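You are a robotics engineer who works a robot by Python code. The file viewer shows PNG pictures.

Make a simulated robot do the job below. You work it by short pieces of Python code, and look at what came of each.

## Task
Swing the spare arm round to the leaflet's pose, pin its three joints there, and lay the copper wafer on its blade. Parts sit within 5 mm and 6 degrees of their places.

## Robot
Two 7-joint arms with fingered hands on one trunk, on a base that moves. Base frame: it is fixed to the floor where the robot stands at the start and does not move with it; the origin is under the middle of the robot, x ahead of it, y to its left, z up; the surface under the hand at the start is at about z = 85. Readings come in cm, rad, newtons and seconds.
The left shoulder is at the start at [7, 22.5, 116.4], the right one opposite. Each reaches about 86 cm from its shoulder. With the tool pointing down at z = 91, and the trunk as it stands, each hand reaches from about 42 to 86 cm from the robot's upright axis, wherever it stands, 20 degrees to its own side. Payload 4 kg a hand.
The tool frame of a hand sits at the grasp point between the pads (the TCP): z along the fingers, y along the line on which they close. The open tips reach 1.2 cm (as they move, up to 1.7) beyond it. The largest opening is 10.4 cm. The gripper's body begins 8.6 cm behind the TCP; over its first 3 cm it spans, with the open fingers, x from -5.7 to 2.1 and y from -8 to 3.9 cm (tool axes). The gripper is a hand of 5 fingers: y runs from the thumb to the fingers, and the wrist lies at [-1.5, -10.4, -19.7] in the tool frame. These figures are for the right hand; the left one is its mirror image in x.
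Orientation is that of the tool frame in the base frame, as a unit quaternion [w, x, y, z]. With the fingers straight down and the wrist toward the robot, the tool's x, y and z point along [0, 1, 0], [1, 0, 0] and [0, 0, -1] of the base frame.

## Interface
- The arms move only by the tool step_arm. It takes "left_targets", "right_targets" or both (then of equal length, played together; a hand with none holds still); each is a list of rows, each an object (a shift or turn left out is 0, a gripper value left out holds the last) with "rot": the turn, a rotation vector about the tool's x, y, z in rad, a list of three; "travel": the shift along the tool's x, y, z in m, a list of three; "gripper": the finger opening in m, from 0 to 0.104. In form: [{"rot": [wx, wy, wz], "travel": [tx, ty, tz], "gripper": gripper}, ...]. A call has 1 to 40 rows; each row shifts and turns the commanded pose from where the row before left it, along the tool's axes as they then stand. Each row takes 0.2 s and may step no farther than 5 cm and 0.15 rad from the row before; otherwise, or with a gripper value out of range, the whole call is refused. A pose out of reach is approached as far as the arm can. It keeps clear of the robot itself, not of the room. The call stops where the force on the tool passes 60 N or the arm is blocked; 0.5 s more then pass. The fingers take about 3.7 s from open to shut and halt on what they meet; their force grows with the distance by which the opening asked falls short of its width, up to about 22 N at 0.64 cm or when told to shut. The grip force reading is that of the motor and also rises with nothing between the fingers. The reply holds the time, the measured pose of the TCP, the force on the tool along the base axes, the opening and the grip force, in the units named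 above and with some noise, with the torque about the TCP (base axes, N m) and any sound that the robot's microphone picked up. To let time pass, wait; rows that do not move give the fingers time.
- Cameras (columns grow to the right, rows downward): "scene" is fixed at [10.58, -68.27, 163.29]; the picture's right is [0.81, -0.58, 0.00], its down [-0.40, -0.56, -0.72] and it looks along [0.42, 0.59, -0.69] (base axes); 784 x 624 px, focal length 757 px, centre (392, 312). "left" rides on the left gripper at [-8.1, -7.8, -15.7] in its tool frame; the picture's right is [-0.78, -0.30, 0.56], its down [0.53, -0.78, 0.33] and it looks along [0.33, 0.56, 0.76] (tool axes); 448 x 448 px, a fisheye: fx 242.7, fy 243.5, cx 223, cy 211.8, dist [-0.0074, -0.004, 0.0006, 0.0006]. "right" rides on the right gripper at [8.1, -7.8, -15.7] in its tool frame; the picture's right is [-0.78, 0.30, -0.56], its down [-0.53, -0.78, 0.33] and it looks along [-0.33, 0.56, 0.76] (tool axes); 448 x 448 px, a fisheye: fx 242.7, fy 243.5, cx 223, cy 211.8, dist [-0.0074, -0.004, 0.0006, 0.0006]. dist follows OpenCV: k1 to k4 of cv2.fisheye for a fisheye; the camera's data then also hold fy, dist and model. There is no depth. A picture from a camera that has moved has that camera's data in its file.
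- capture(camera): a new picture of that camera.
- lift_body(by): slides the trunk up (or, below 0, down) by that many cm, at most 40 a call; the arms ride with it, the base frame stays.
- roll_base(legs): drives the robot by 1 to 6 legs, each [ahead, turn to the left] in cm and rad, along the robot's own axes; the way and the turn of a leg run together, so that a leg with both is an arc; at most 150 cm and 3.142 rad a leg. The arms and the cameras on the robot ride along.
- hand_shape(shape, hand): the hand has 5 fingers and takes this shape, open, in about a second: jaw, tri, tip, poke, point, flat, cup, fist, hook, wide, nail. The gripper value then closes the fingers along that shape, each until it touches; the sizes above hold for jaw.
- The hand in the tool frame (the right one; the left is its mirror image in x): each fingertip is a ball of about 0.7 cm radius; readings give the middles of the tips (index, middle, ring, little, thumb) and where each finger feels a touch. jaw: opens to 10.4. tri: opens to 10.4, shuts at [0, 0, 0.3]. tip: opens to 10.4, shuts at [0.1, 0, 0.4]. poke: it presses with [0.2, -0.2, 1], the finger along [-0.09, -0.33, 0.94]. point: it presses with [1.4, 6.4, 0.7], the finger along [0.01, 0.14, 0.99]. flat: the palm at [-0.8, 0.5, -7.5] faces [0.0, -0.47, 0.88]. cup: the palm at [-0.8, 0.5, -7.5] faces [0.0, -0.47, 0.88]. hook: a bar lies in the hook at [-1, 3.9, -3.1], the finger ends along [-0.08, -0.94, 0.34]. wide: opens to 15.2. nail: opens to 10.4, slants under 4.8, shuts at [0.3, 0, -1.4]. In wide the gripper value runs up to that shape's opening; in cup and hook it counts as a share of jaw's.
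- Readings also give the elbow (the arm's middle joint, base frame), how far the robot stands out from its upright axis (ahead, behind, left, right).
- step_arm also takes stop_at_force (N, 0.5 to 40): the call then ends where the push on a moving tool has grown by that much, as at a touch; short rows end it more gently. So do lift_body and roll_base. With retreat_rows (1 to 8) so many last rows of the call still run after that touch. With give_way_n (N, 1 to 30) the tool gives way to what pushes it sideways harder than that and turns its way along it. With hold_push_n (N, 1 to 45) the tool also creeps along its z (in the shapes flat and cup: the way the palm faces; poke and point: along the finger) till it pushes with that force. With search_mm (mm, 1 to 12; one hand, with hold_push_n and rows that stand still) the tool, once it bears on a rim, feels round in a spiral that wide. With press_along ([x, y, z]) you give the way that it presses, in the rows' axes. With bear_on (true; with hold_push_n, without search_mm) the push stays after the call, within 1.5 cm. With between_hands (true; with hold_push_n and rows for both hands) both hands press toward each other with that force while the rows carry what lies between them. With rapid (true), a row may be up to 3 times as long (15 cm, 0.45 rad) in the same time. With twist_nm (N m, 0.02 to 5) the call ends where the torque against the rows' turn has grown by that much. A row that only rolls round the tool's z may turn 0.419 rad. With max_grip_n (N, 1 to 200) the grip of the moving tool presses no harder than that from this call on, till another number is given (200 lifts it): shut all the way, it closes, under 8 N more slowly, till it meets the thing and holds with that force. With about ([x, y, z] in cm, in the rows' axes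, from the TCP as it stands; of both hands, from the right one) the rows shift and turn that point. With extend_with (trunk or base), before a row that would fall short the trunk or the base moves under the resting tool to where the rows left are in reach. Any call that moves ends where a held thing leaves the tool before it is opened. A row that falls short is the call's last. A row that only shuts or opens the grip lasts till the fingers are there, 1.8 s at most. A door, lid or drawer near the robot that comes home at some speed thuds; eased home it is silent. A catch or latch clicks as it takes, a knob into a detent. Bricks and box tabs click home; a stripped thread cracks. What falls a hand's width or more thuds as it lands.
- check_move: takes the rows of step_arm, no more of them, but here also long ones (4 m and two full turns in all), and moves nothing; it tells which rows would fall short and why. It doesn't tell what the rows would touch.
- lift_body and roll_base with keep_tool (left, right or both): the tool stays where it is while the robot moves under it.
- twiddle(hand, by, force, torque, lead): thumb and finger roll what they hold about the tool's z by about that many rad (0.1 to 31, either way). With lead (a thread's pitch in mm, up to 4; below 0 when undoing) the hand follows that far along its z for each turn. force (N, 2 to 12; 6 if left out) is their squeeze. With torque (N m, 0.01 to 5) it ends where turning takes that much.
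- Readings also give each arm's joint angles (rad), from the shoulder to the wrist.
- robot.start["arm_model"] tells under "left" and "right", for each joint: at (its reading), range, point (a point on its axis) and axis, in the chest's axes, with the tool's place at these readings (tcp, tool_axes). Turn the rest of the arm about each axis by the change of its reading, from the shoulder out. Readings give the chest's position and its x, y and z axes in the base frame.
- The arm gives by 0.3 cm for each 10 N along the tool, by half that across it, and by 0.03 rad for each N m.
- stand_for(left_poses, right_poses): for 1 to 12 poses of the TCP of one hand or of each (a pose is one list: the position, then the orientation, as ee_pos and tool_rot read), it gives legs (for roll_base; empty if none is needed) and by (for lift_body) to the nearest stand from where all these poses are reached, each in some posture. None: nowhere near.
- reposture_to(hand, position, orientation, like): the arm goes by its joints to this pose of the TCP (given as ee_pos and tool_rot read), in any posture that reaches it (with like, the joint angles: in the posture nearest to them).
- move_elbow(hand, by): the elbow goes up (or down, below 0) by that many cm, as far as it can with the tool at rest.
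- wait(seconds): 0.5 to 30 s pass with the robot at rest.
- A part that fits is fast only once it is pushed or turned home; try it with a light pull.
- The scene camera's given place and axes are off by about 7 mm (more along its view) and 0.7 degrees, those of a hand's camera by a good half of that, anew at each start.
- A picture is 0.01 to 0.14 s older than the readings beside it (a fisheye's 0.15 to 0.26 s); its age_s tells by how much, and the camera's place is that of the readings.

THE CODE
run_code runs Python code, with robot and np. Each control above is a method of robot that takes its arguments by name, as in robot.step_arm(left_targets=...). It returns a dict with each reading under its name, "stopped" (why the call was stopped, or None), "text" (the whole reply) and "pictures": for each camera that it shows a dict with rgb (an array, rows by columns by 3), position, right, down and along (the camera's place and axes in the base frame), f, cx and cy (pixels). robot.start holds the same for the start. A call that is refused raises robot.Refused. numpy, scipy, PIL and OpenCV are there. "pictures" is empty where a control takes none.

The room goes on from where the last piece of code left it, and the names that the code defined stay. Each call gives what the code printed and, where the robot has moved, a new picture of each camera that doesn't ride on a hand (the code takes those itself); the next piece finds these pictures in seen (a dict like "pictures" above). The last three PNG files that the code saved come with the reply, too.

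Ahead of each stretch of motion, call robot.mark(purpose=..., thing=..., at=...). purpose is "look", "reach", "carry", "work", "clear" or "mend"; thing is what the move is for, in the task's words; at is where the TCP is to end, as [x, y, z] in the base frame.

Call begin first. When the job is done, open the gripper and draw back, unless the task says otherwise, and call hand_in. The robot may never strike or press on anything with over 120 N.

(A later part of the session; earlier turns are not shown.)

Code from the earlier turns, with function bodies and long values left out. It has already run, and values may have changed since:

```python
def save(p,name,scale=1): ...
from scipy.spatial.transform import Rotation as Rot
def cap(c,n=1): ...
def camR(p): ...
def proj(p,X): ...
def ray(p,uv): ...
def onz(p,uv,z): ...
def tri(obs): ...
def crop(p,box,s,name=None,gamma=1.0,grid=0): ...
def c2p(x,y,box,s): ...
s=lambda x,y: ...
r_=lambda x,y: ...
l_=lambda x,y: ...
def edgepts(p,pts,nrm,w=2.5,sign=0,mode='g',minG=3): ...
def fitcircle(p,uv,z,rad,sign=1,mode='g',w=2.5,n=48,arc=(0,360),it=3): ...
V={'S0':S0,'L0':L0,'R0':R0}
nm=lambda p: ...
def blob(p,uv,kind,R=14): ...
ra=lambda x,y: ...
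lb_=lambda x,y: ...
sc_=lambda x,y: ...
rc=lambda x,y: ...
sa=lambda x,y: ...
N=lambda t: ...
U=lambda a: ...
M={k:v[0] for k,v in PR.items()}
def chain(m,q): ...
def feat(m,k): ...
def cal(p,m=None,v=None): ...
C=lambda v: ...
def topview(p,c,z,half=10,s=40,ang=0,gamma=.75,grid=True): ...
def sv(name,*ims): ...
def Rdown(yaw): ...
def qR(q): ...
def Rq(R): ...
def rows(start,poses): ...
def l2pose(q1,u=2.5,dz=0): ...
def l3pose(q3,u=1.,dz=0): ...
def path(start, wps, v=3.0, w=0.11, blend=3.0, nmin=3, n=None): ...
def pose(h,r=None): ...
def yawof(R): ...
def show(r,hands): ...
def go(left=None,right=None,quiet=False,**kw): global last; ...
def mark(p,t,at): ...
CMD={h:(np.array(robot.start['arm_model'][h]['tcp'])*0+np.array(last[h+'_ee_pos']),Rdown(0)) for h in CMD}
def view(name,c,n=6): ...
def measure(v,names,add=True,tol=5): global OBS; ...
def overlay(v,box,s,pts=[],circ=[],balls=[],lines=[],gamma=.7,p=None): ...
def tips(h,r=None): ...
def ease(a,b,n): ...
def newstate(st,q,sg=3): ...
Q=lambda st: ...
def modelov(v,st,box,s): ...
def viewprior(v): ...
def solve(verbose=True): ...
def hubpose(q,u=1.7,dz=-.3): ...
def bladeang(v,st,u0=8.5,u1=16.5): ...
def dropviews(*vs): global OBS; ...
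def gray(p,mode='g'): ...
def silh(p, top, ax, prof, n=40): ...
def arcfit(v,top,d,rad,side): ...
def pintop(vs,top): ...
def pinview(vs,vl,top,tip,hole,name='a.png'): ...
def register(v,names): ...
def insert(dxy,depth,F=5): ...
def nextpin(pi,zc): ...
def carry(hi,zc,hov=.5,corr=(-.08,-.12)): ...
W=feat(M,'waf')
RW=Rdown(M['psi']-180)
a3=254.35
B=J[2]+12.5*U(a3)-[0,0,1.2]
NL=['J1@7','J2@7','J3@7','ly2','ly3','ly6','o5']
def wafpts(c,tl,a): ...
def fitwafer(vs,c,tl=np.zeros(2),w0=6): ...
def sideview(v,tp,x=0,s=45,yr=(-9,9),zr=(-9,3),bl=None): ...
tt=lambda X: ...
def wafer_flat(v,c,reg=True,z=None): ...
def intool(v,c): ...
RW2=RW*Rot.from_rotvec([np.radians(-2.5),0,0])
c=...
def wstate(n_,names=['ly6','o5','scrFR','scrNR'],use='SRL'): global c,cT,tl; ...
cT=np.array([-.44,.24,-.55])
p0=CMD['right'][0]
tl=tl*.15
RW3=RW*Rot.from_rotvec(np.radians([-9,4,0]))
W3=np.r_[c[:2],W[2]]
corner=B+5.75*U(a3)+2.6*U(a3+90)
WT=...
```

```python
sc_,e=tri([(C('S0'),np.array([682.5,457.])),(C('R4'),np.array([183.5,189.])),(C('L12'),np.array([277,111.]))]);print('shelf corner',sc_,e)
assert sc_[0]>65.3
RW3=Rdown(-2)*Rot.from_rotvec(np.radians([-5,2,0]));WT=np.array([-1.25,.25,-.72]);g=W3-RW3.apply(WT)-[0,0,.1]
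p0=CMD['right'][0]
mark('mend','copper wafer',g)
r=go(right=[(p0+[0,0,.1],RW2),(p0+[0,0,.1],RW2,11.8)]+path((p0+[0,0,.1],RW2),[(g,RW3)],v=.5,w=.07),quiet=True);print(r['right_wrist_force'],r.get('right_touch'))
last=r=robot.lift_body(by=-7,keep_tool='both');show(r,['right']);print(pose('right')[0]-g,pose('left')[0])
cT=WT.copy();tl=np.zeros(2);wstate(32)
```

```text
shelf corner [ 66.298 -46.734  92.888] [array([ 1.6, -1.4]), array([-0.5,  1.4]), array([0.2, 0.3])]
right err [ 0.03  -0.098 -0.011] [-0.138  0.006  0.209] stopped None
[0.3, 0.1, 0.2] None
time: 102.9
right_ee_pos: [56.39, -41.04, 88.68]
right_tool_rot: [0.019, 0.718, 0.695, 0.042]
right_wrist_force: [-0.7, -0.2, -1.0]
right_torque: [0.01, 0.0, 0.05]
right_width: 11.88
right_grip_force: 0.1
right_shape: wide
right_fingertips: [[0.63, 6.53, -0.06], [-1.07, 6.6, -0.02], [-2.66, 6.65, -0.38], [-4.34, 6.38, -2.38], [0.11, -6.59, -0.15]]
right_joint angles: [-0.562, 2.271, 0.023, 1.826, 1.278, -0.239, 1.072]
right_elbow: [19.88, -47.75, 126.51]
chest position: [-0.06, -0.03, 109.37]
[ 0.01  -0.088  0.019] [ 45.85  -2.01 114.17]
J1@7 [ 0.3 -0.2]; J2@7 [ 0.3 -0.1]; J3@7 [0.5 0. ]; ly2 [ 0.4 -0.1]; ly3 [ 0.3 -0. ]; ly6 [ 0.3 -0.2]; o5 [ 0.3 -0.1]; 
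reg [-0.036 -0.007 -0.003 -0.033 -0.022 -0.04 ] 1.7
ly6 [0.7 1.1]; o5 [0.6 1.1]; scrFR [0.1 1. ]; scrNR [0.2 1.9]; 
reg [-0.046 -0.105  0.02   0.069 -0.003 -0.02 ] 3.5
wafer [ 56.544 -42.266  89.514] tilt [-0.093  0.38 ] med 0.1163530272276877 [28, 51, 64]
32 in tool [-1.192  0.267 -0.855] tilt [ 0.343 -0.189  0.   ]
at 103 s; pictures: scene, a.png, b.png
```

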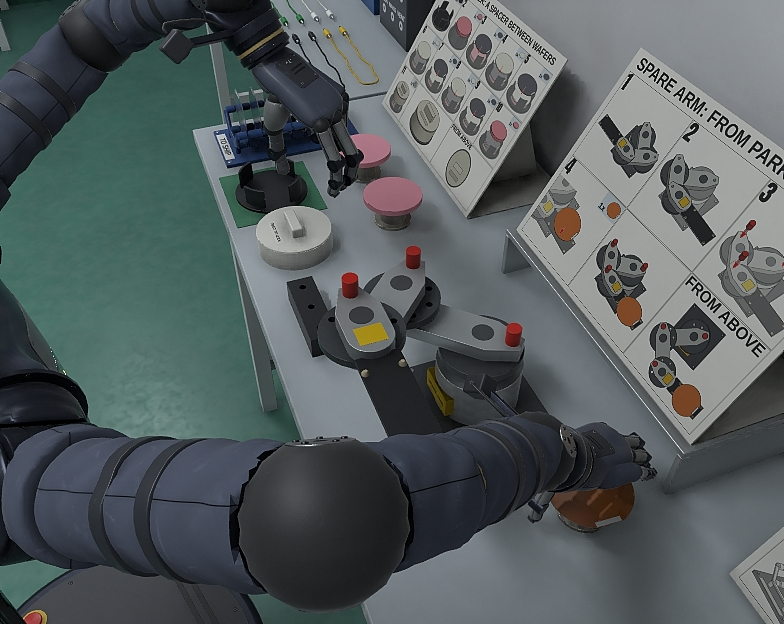

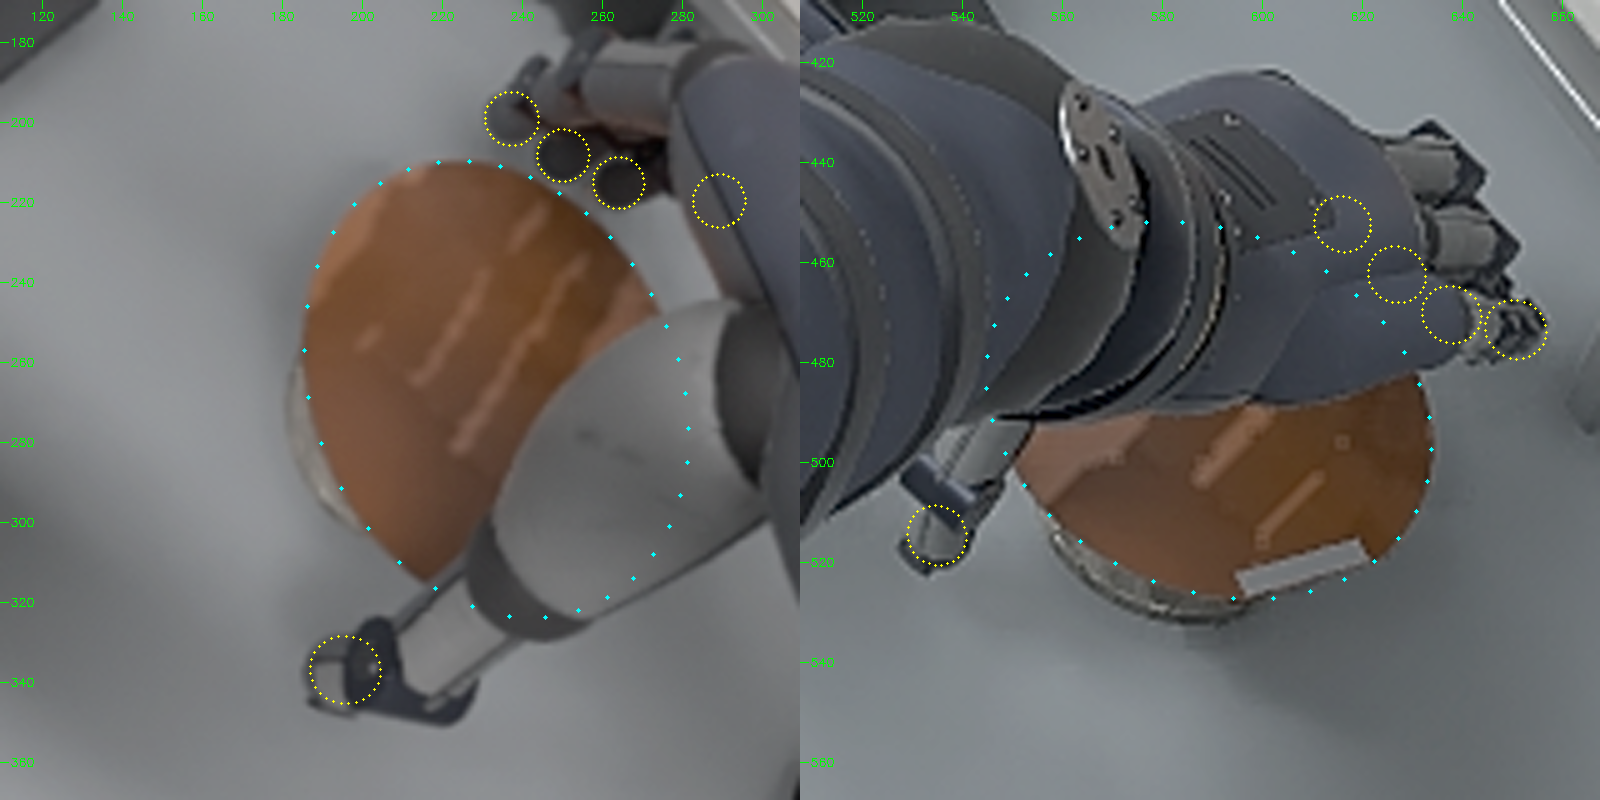

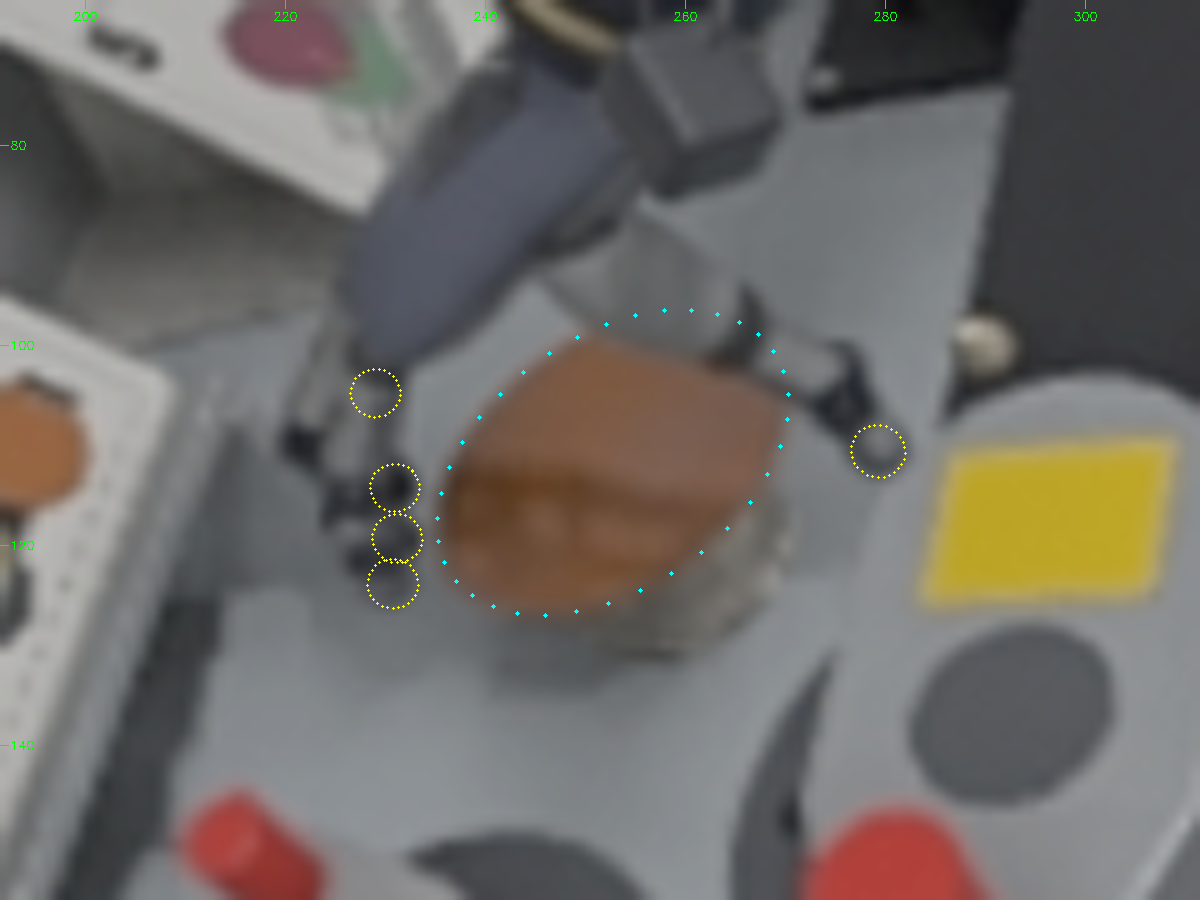

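```python
r=go(right=[(*CMD['right'],8.8)],max_grip_n=4.5)
wstate(33)
```

```text
time: 104.0
right_ee_pos: [56.26, -41.0, 88.89]
right_tool_rot: [0.019, 0.718, 0.695, 0.042]
right_wrist_force: [-0.6, 1.2, 1.1]
right_mean force: [0.08, 0.33, 0.84]
right_torque: [0.05, 0.02, -0.02]
right_width: 9.68
right_grip_force: 4.6
right_shape: wide
right_fingertips: [[0.72, 5.48, 0.4], [-1.11, 5.32, 0.44], [-2.8, 5.44, 0.02], [-4.21, 4.94, -1.47], [-0.04, -5.78, 0.12]]
right_touch: [[0.49, 4.75, -0.37], [-1.01, 5.19, -0.42], [-2.58, 5.01, -0.57], -, [-0.05, -4.59, -1.1]]
right_joint angles: [-0.56, 2.272, 0.023, 1.826, 1.281, -0.237, 1.07]
right_elbow: [19.88, -47.75, 126.51]
right joints allow a turn about the tool's z of: [2.443, -2.094]
chest position: [-0.1, 0.02, 109.38]
right err [-0.12  -0.048  0.229] [-0.053  0.09   0.134] stopped None
J1@7 [ 0.  -0.1]; J2@7 [0.2 0.2]; J3@7 [0.3 0.1]; ly2 [0. 0.]; ly3 [0. 0.]; ly6 [-0.  -0.1]; o5 [ 0. -0.]; 
reg [-0.023 -0.036  0.031 -0.032  0.01   0.   ] 2.0
ly6 [-1.  1.]; o5 [-1.   1.2]; scrFR [-1.3  1.2]; scrNR [-1.4  1.5]; 
reg [ 0.086 -0.089  0.014  0.109  0.071 -0.01 ] 4.8
wafer [ 56.37  -42.318  89.555] tilt [-1.036 -0.085] med 0.10437799914141463 [25, 43, 45]
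33 in tool [-1.291  0.211 -0.693] tilt [-0.351 -0.978  0.   ]
at 104 s; pictures: scene, a.png, b.png
```

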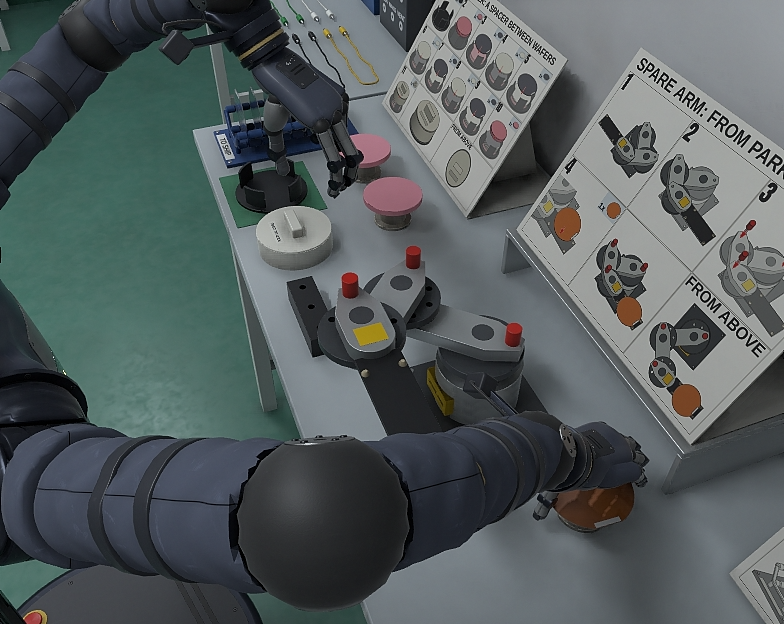

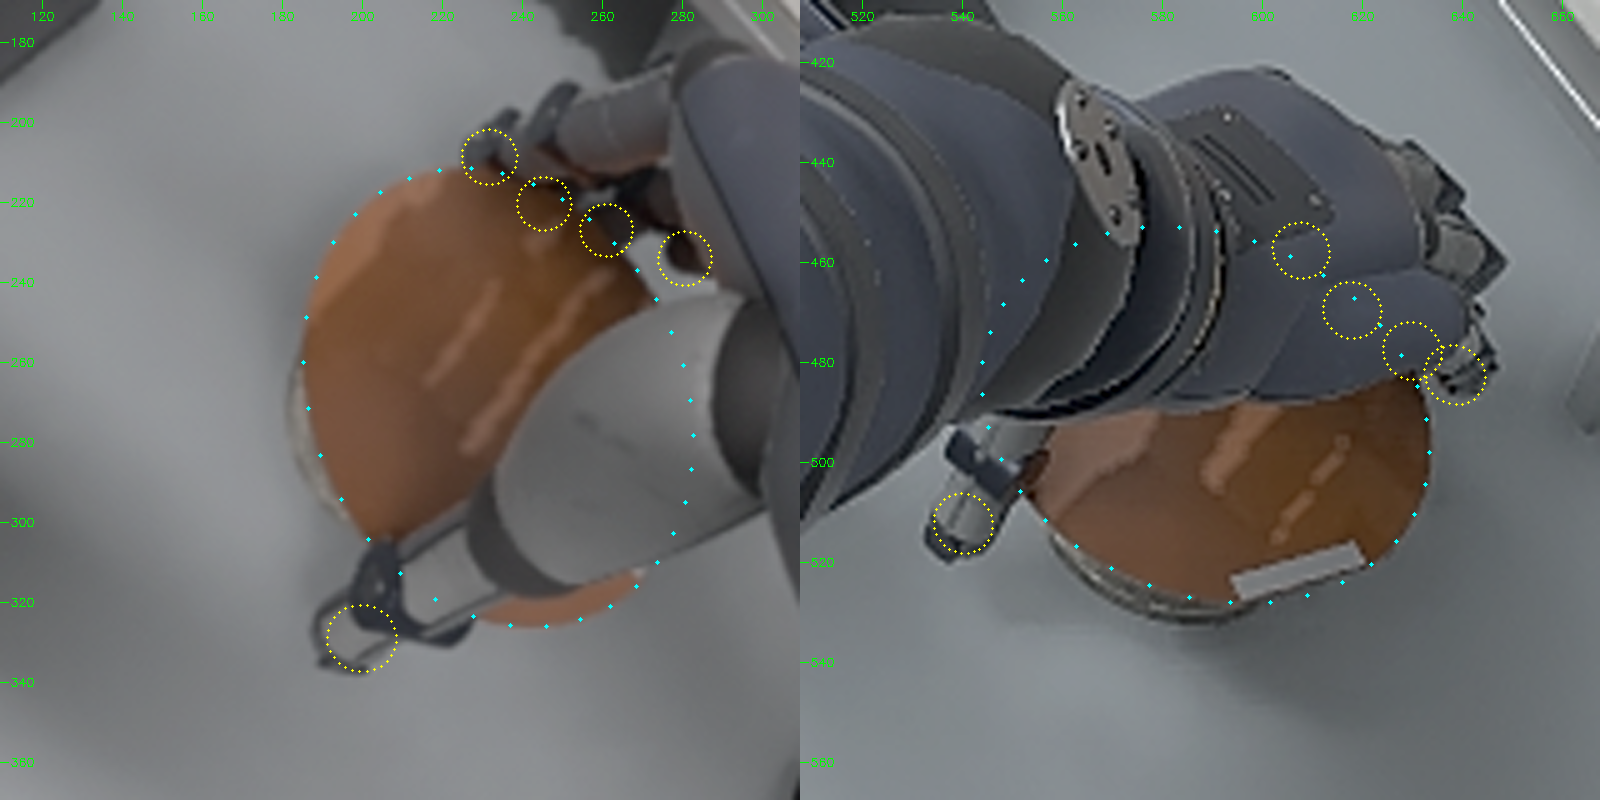

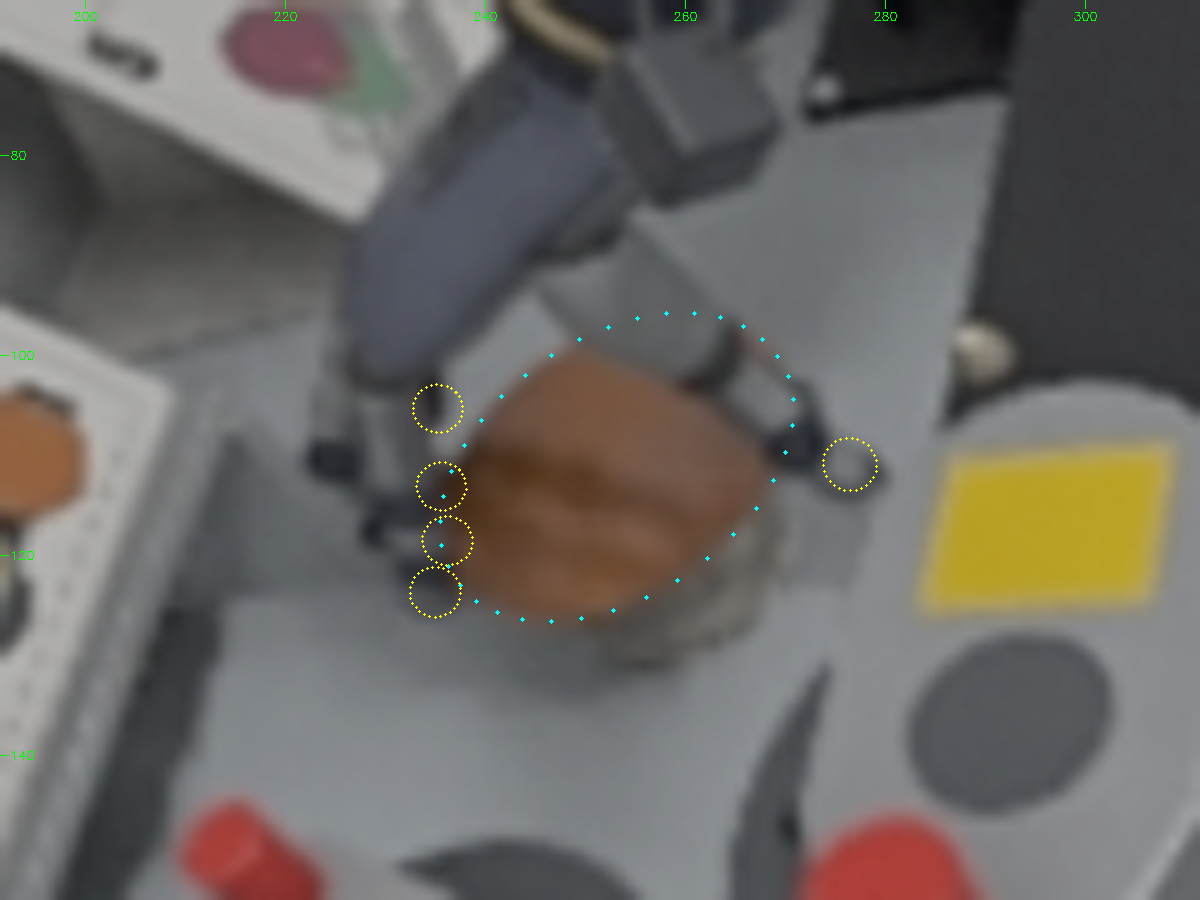

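```python
mark('carry','copper wafer',B-RW3.apply(cT))
p0=CMD['right'][0]
r=go(right=[(p0+[0,0,d],RW3) for d in (.2,.5,.8)])
wstate(34)
```

```text
time: 105.1
right_ee_pos: [56.28, -41.03, 89.59]
right_tool_rot: [0.019, 0.718, 0.695, 0.042]
right_wrist_force: [-0.2, -0.5, 0.8]
right_torque: [0.02, 0.02, 0.01]
right_width: 9.62
right_grip_force: 4.6
right_shape: wide
right_fingertips: [[0.59, 5.2, 0.49], [-1.1, 5.2, 0.33], [-2.75, 5.35, 0.04], [-4.25, 4.87, -1.39], [0.05, -5.31, 0.34]]
right_touch: [[0.24, 4.41, -0.18], -, [-2.73, 5.06, -0.65], -, [-0.2, -4.65, -0.1]]
right_joint angles: [-0.538, 2.3, -0.005, 1.827, 1.346, -0.22, 1.03]
right_elbow: [19.77, -46.87, 127.36]
right joints allow a turn about the tool's z of: [2.618, 0.0]
chest position: [-0.06, -0.01, 109.37]
right err [-0.1   -0.078  0.129] [-0.053  0.09   0.134] stopped None
J1@7 [0.5 0.5]; J2@7 [0.6 0.7]; J3@7 [0.6 1.1]; ly2 [0.5 0.4]; ly3 [0.6 0.5]; ly6 [0.4 0.4]; o5 [0.5 0.4]; 
reg [-0.078 -0.087 -0.074  0.011 -0.019 -0.029] 4.6
ly6 [0.3 1.1]; o5 [0.  0.9]; scrFR [-0.7  1.5]; scrNR [-0.9  2.4]; 
reg [-0.001 -0.137  0.085  0.082  0.024 -0.002] 5.1
wafer [ 56.201 -42.955  89.87 ] tilt [-6.305 -3.814] med 0.1020904665646005 [26, 41, 52]
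34 in tool [-1.916  0.011 -0.346] tilt [-5.321 -5.098  0.   ]
at 105 s; pictures: scene, a.png, b.png
```

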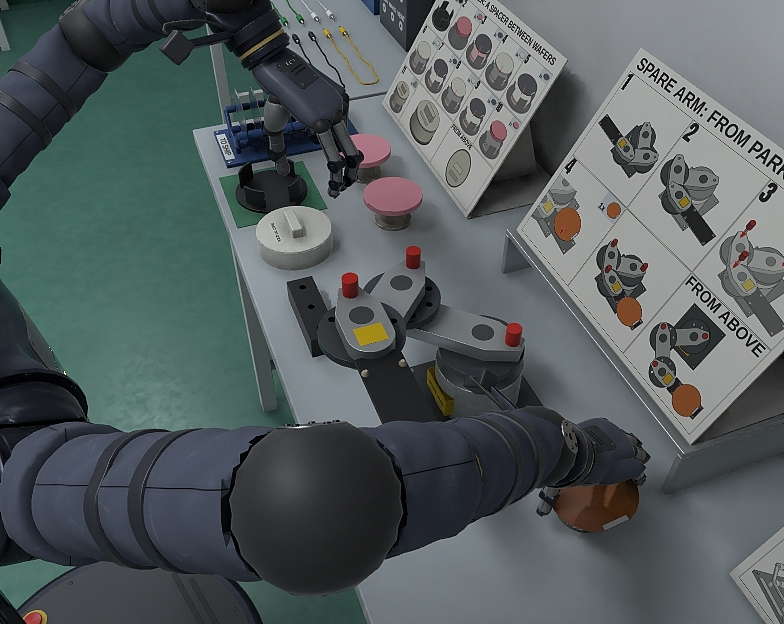

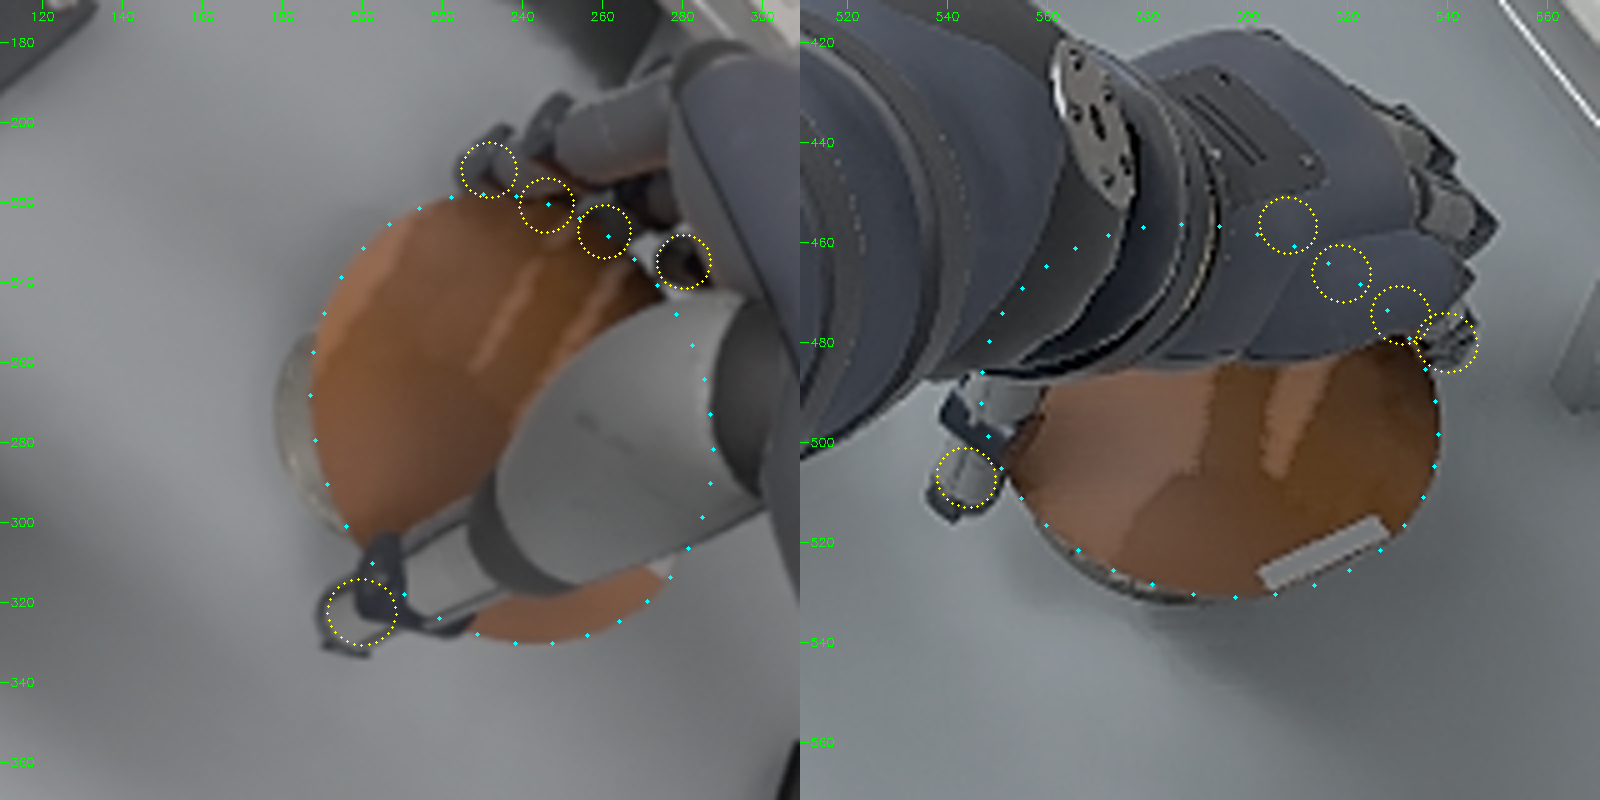

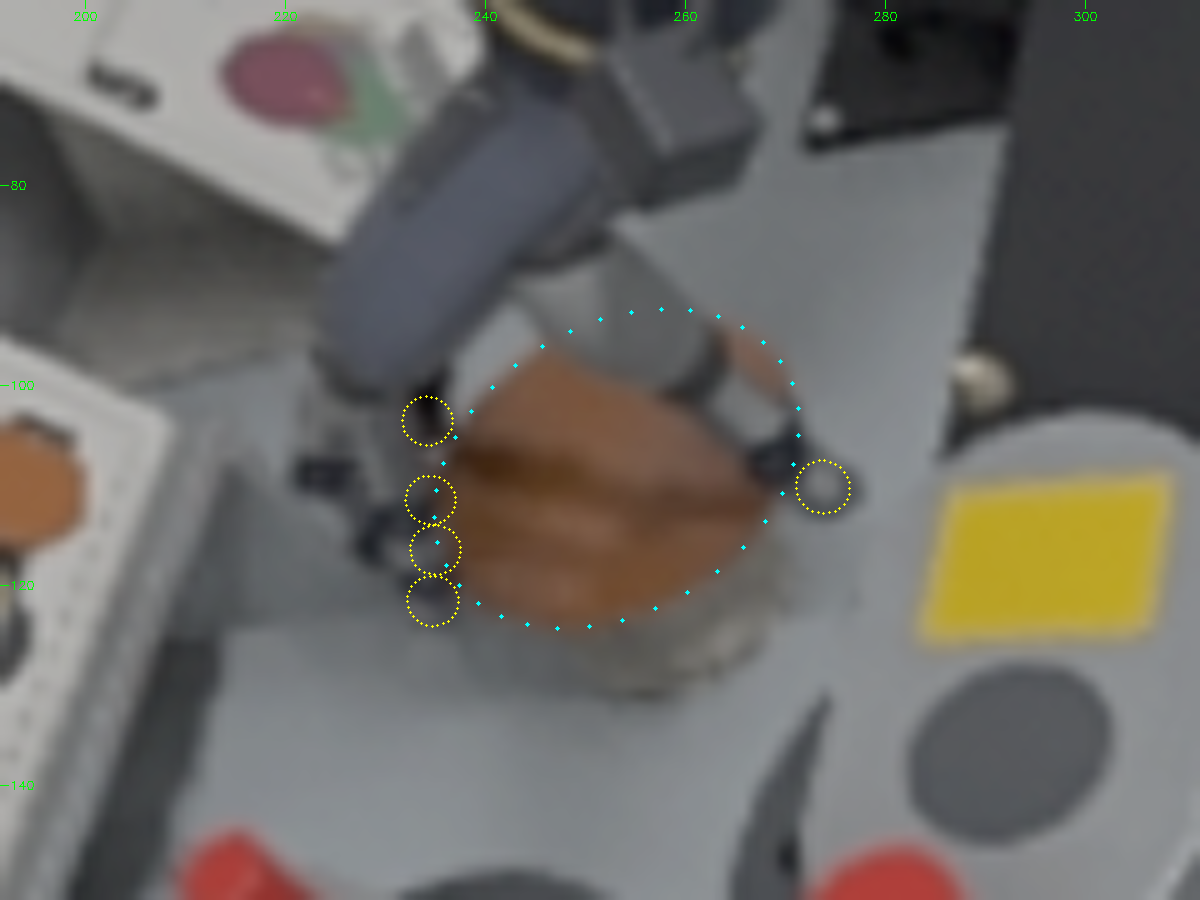

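```python
p0=CMD['right'][0]
mark('mend','copper wafer',p0-[0,0,.45])
r=go(right=[(p0+[0,.1,-.2],RW3,8.8),(p0+[0.05,.3,-.45],RW3,8.8)],max_grip_n=2)
wstate(35)
```

```text
time: 106.0
right_ee_pos: [56.33, -40.74, 89.09]
right_tool_rot: [0.019, 0.718, 0.695, 0.041]
right_wrist_force: [-0.2, 0.2, 1.0]
right_torque: [0.0, 0.06, -0.02]
right_width: 9.47
right_grip_force: 1.8
right_shape: wide
right_fingertips: [[0.59, 5.2, 0.49], [-1.06, 5.29, 0.48], [-2.77, 5.44, -0.01], [-4.25, 4.87, -1.39], [-0.21, -5.43, 0.29]]
right_touch: [-, -, [-2.71, 5.13, -0.78], -, [-0.26, -4.49, -0.62]]
right_joint angles: [-0.555, 2.283, 0.021, 1.829, 1.295, -0.241, 1.066]
right_elbow: [20.06, -47.58, 126.69]
right joints allow a turn about the tool's z of: [2.443, -2.094]
chest position: [-0.05, -0.02, 109.37]
right err [-0.1   -0.088  0.079] [-0.133  0.172  0.132] stopped None
J1@7 [0.5 0.7]; J2@7 [0.7 0.9]; J3@7 [0.6 1.2]; ly2 [0.6 0.5]; ly3 [0.6 0.6]; ly6 [0.4 0.6]; o5 [0.5 0.5]; 
reg [-0.07  -0.096 -0.07   0.036 -0.034 -0.04 ] 4.0
ly6 [-1.3  2.3]; o5 [-0.7  2.8]; scrFR [0.1 2.1]; scrNR [0.7 1.3]; 
reg [ 0.068 -0.105 -0.186  0.177  0.049 -0.024] 9.4
wafer [ 56.361 -42.96   89.712] tilt [-0.67  -5.822] med 0.09722085120093046 [29, 39, 47]
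35 in tool [-2.197  0.159 -0.683] tilt [-5.796  0.866  0.   ]
at 106 s; pictures: scene, a.png, b.png
```

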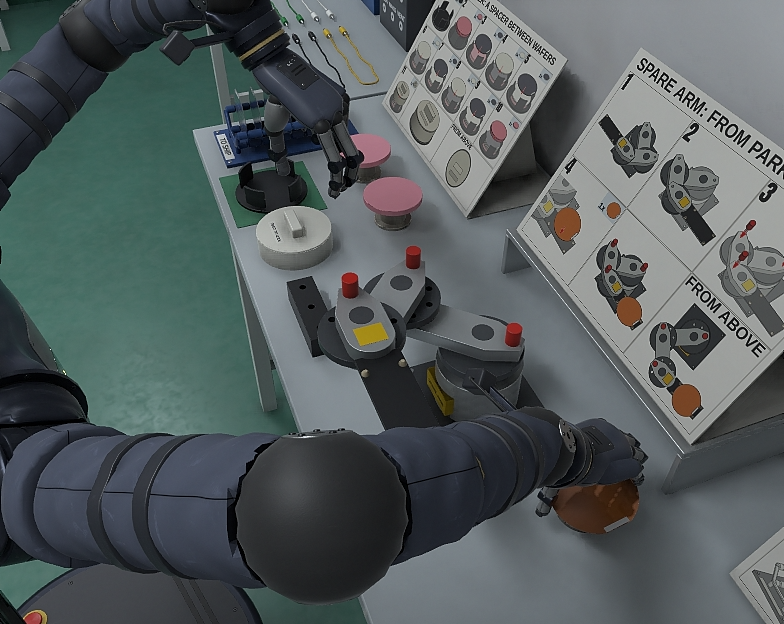

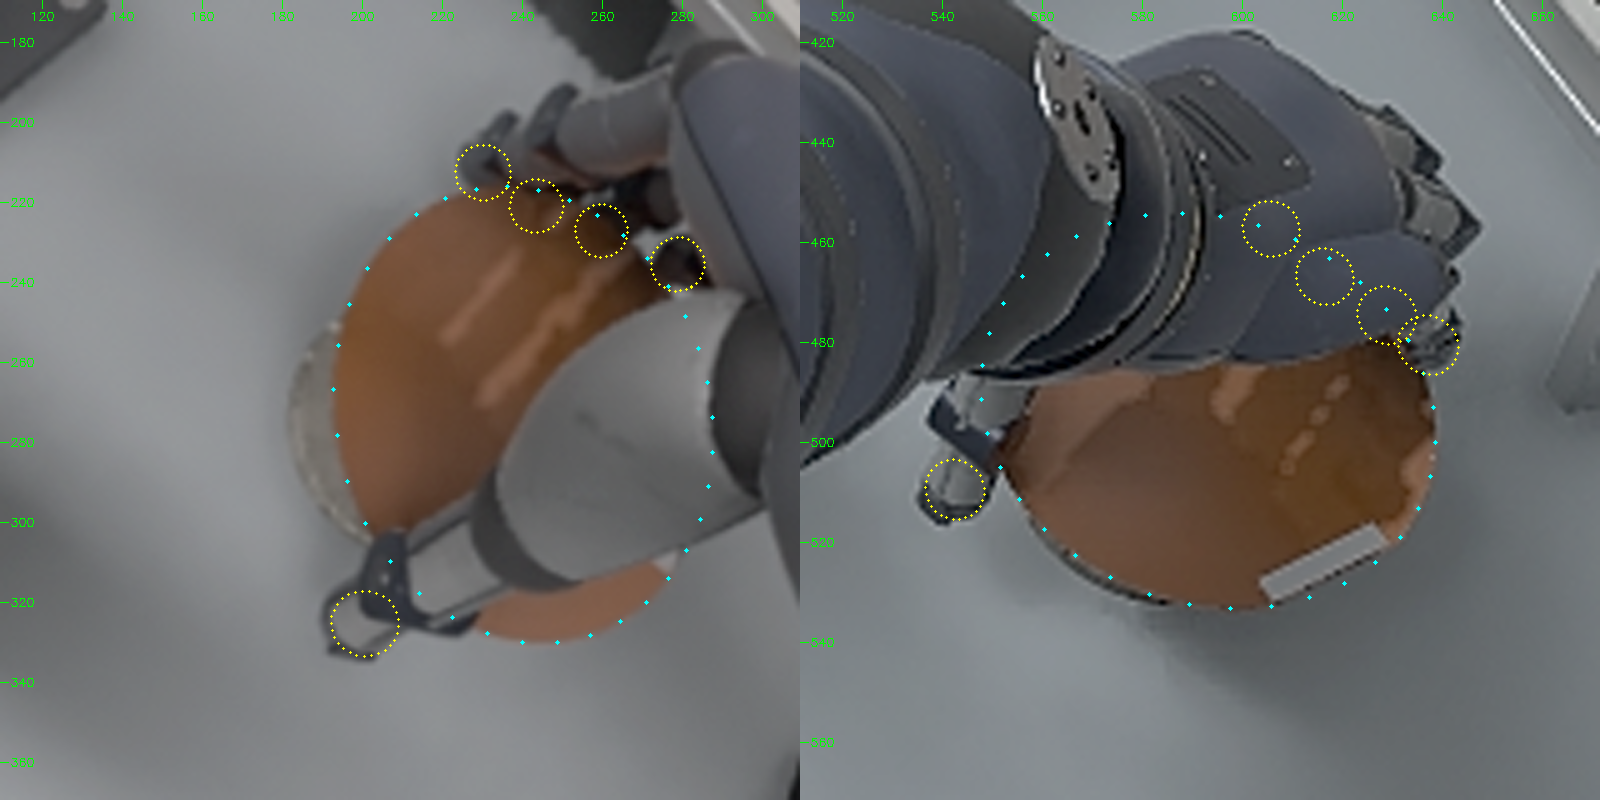

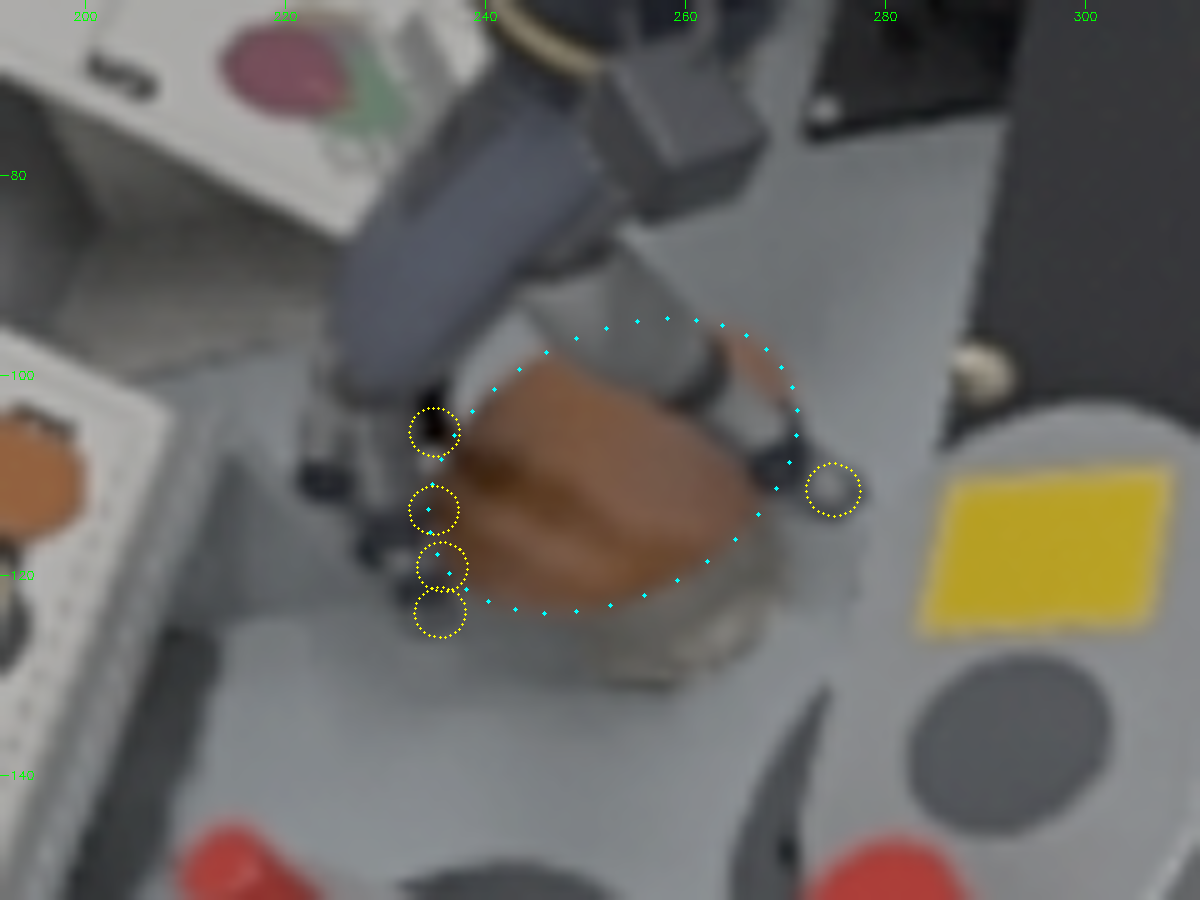

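```python
# where the camera box sits in the tool frame
obs=[]
for vs,vr,uv in [('S1','R1',[314.3,222.5]),('S4','R4',[553,302]),('L22','R22',[226.5,69.5]),('L4','R4',[66,162.5]),('L32','R32',[257.3,76.5])]:
    tp=V[vr]['tool'];q=dict(C(vs));q['position']=tp[1].inv().apply(q['position']-tp[0])
    for k in('right','down','along'): q[k]=tp[1].inv().apply(q[k])
    if vs!='L22': obs.append((q,np.array(uv)))
cb,e=tri(obs);print('cam box centre',cb,e)
J,A=chain(M,Q(7))
blade=np.array([J[2]+u*U(a3)+w*U(a3+90)+[0,0,z] for u in np.linspace(5,18.3,30) for w in np.linspace(-2.65,2.65,8) for z in(-1.6,-.5)])
def clear(g,Rr,elb=np.array([19,-50,124.])):
    seg=lambda a,b:np.min(np.linalg.norm(np.linspace(a,b,30)[:,None]-blade[None],axis=2))
    w=g+Rr.apply([-1.5,-10.4,-19.7]);cam=g+Rr.apply(cb);cuff=g+Rr.apply([-1.5,-7,-15.3])
    return np.round([seg(cam,cam)-2.0,seg(cam,cuff)-1,seg(w,w)-3.6,seg(cuff,cuff)-4,seg(w+(elb-w)*.15,elb)-4.3],1)
W4=np.r_[c[:2],W[2]];WT=np.array([-1.3,.45,-1.25])
print('now',clear(*pose('right')),'earlier',clear(*V['R27']['tool']))
for yaw,th,ro in [(-10,13,9),(-2,13,9),(8,13,9),(15,13,9),(8,13,12),(15,14,12),(10,15,12)]:
    Rr=Rdown(yaw)*Rot.from_rotvec(np.radians([-th,ro,0]));g=W4-Rr.apply(WT);Rb=Rot.from_euler('z',-6,degrees=True)*Rr;gb=B-Rb.apply(WT)
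    print(yaw,th,ro,np.min([clear(g+[0,0,d],Rr) for d in range(6)],0),robot.check_move(right_targets=rows(CMD['right'],[(g,Rr),(g+[0,0,21],Rr),(gb+[0,0,5],Rb),(gb,Rb)]))['text'].split('\n')[0])
sv('b.png',topview(C('S35'),c,c[2],6,60,M['psi']+90))
```

```text
cam box centre [  8.488  -8.429 -17.025] [array([ 1.2, -0.4]), array([ 2.2, -1.3]), array([-0.8,  0.8]), array([2.4, 0.3])]
now [3.6 4.6 4.6 6.3 4.9] earlier [5.4 6.4 3.  5.4 3.3]
-10 13 9 [2.6 3.6 3.8 5.4 4.6] right hand would fall short: row 4 (row 4: joint 4 at its end (1 is at the shoulder); short by 5.0 cm and 0.0 rad; the last pose is in reach with the trunk moved by -5.0 cm; with extend_with the robot looks for a place from which the rows are in reach)
-2 13 9 [1.9 2.9 5.9 6.7 6.2] right hand would fall short: row 4 (row 4: joint 4 at its end (1 is at the shoulder); short by 3.9 cm and 0.0 rad; the last pose is in reach with the trunk moved by -5.0 cm; with extend_with the robot looks for a place from which the rows are in reach)
8 13 9 [1.4 2.4 8.5 8.4 8.2] right hand would fall short: row 4 (row 4: joint 4 at its end (1 is at the shoulder); short by 1.4 cm and 0.0 rad; the last pose is in reach with the trunk moved by -5.0 cm; with extend_with the robot looks for a place from which the rows are in reach)
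15 13 9 [ 2.   3.  10.3  9.7  9.6] every row is in reach
8 13 12 [1.9 2.9 9.4 9.1 8.9] right hand would fall short: row 4 (row 4: joint 4 at its end (1 is at the shoulder); short by 1.0 cm and 0.0 rad; the last pose is in reach with the trunk moved by -5.0 cm; with extend_with the robot looks for a place from which the rows are in reach)
15 14 12 [ 2.7  3.7 11.2 10.3 10.3] every row is in reach
10 15 12 [1.8 2.8 9.8 9.3 9.3] right hand would fall short: row 4 (row 4: joint 4 at its end (1 is at the shoulder); short by 1.3 cm and 0.0 rad; the last pose is in reach with the trunk moved by -5.0 cm; with extend_with the robot looks for a place from which the rows are in reach)
at 106 s; pictures: scene, b.png
```

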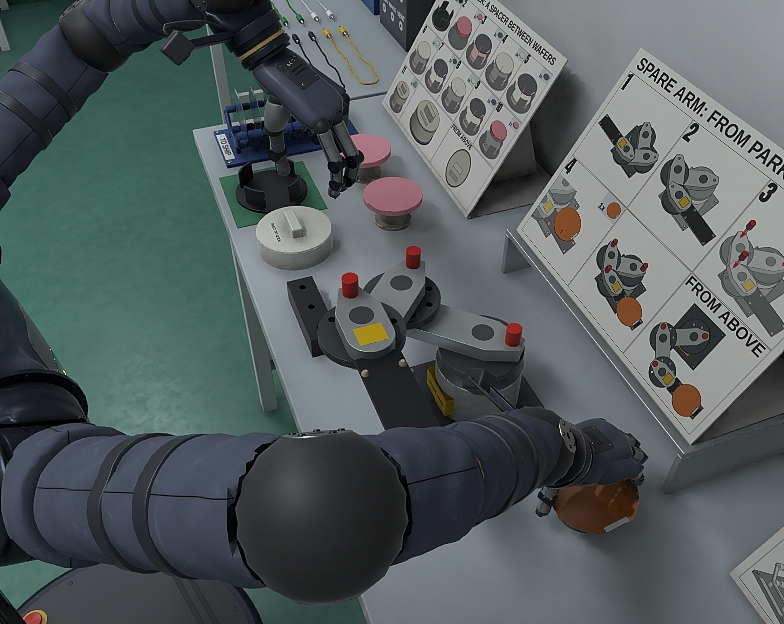

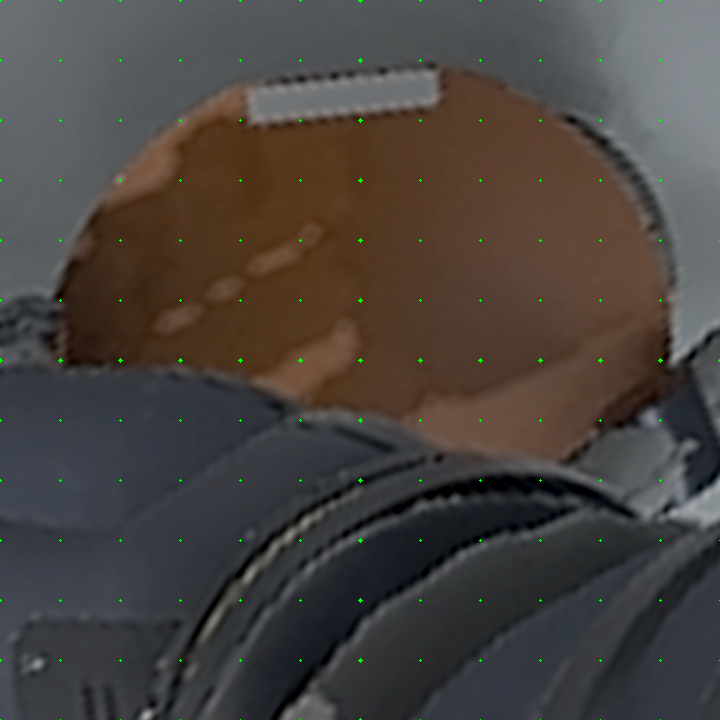

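```python
p0=CMD['right'][0]
RW4=Rdown(17)*Rot.from_rotvec(np.radians([-13.5,11,0]));WT=np.array([-1.2,.45,-1.3])
mark('mend','copper wafer',W4-RW4.apply(WT))
r=go(right=[(p0,RW3,12.2)],quiet=True);print(r['right_fingertips'])
tl=np.zeros(2);cT=cT+[0,0,.25];wstate(36)
W4=np.r_[c[:2],W[2]];assert np.linalg.norm(W4-W)<1.5 and np.abs(tl).max()<.03
WT0=RW3.inv().apply(W4-p0);ps=[]
for s_ in ease(0,1,9):
    Rr=Rdown(-2+19*s_)*Rot.from_rotvec(np.radians([-5-8.5*s_**2,2+9*s_,0]));ps.append((W4-Rr.apply(WT0+(WT-WT0)*s_),Rr))
print(np.min([clear(*q) for q in ps],0))
r=go(right=ps,stop_at_force=6)
cT=WT.copy();wstate(37,['ly6','o5','scrFR','scrNR','ly5','ly2','ly3'])
print(tips('right')-c)
save(V['R37'],'c.png',2)
```

```text
right err [-0.09  -0.088  0.029] [-0.053  0.09   0.134] stopped None
[[0.61, 6.73, -0.18], [-1.08, 6.8, -0.1], [-2.69, 6.72, -0.45], [-4.36, 6.53, -2.54], [0.08, -6.95, -0.38]]
J1@7 [0.5 0.5]; J2@7 [0.7 0.7]; J3@7 [0.8 1.1]; ly2 [0.6 0.4]; ly3 [0.6 0.5]; ly6 [0.4 0.4]; o5 [0.5 0.5]; 
reg [-0.088 -0.089 -0.06   0.014 -0.022 -0.039] 5.0
ly6 [-0.7  1.8]; o5 [-0.2  2.2]; scrFR [0.  1.1]; scrNR [0.5 1.1]; 
reg [ 0.029 -0.081 -0.122  0.142  0.043 -0.05 ] 6.9
wafer [ 56.358 -42.911  89.511] tilt [-0.006  0.339] med 0.10489699223688596 [37, 52, 61]
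36 in tool [-2.152  0.132 -0.535] tilt [ 0.326 -0.094  0.   ]
[2.1 3.1 4.8 6.5 5. ]
time: 109.2
right_ee_pos: [55.7, -41.76, 88.47]
right_tool_rot: [-0.008, 0.587, 0.795, 0.151]
right_wrist_force: [-0.3, 0.1, -0.6]
right_torque: [0.02, 0.0, -0.02]
right_width: 11.98
right_grip_force: 0.0
right_shape: wide
right_fingertips: [[0.61, 6.73, -0.18], [-1.08, 6.8, -0.1], [-2.81, 6.9, -0.57], [-4.36, 6.53, -2.54], [0.08, -6.95, -0.38]]
right_joint angles: [-0.794, 1.768, 0.522, 1.665, 2.199, -0.45, -0.4]
right_elbow: [13.54, -54.87, 113.49]
right joints allow a turn about the tool's z of: [0.0, -0.698]
chest position: [-0.02, -0.03, 109.24]
right err [-0.083 -0.173  0.132] [0.037 0.083 0.132] stopped None
J1@7 [0.6 0.3]; J2@7 [0.8 0.5]; J3@7 [0.9 0.9]; ly2 [0.7 0.3]; ly3 [0.7 0.4]; ly6 [0.5 0.3]; o5 [0.6 0.3]; 
reg [-0.102 -0.069 -0.051  0.006 -0.019 -0.049] 5.2
ly6 [-0.5 -0.2]; o5 [-0.7 -0.5]; scrFR [-1.5  0.2]; scrNR [-1.9  1. ]; ly5 [-1.  -0.7]; ly2 [-0.5 -0.8]; ly3 [-0.3 -0.4]; 
reg [ 0.071 -0.066  0.134 -0.065  0.074  0.046] 6.4
wafer [ 56.423 -42.965  89.472] tilt [0.683 0.472] med 0.19520445632041028 [20, 47, 78]
37 in tool [-1.156  0.589 -1.138] tilt [0.633 0.537 0.   ]
[[ 5.359  3.511  0.84 ]
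 [ 5.963  1.975  0.458]
 [ 6.516  0.273  0.601]
 [ 6.326 -1.761  2.101]
 [-7.317 -0.656 -2.228]]
at 109 s; pictures: scene, a.png, b.png, c.png
```

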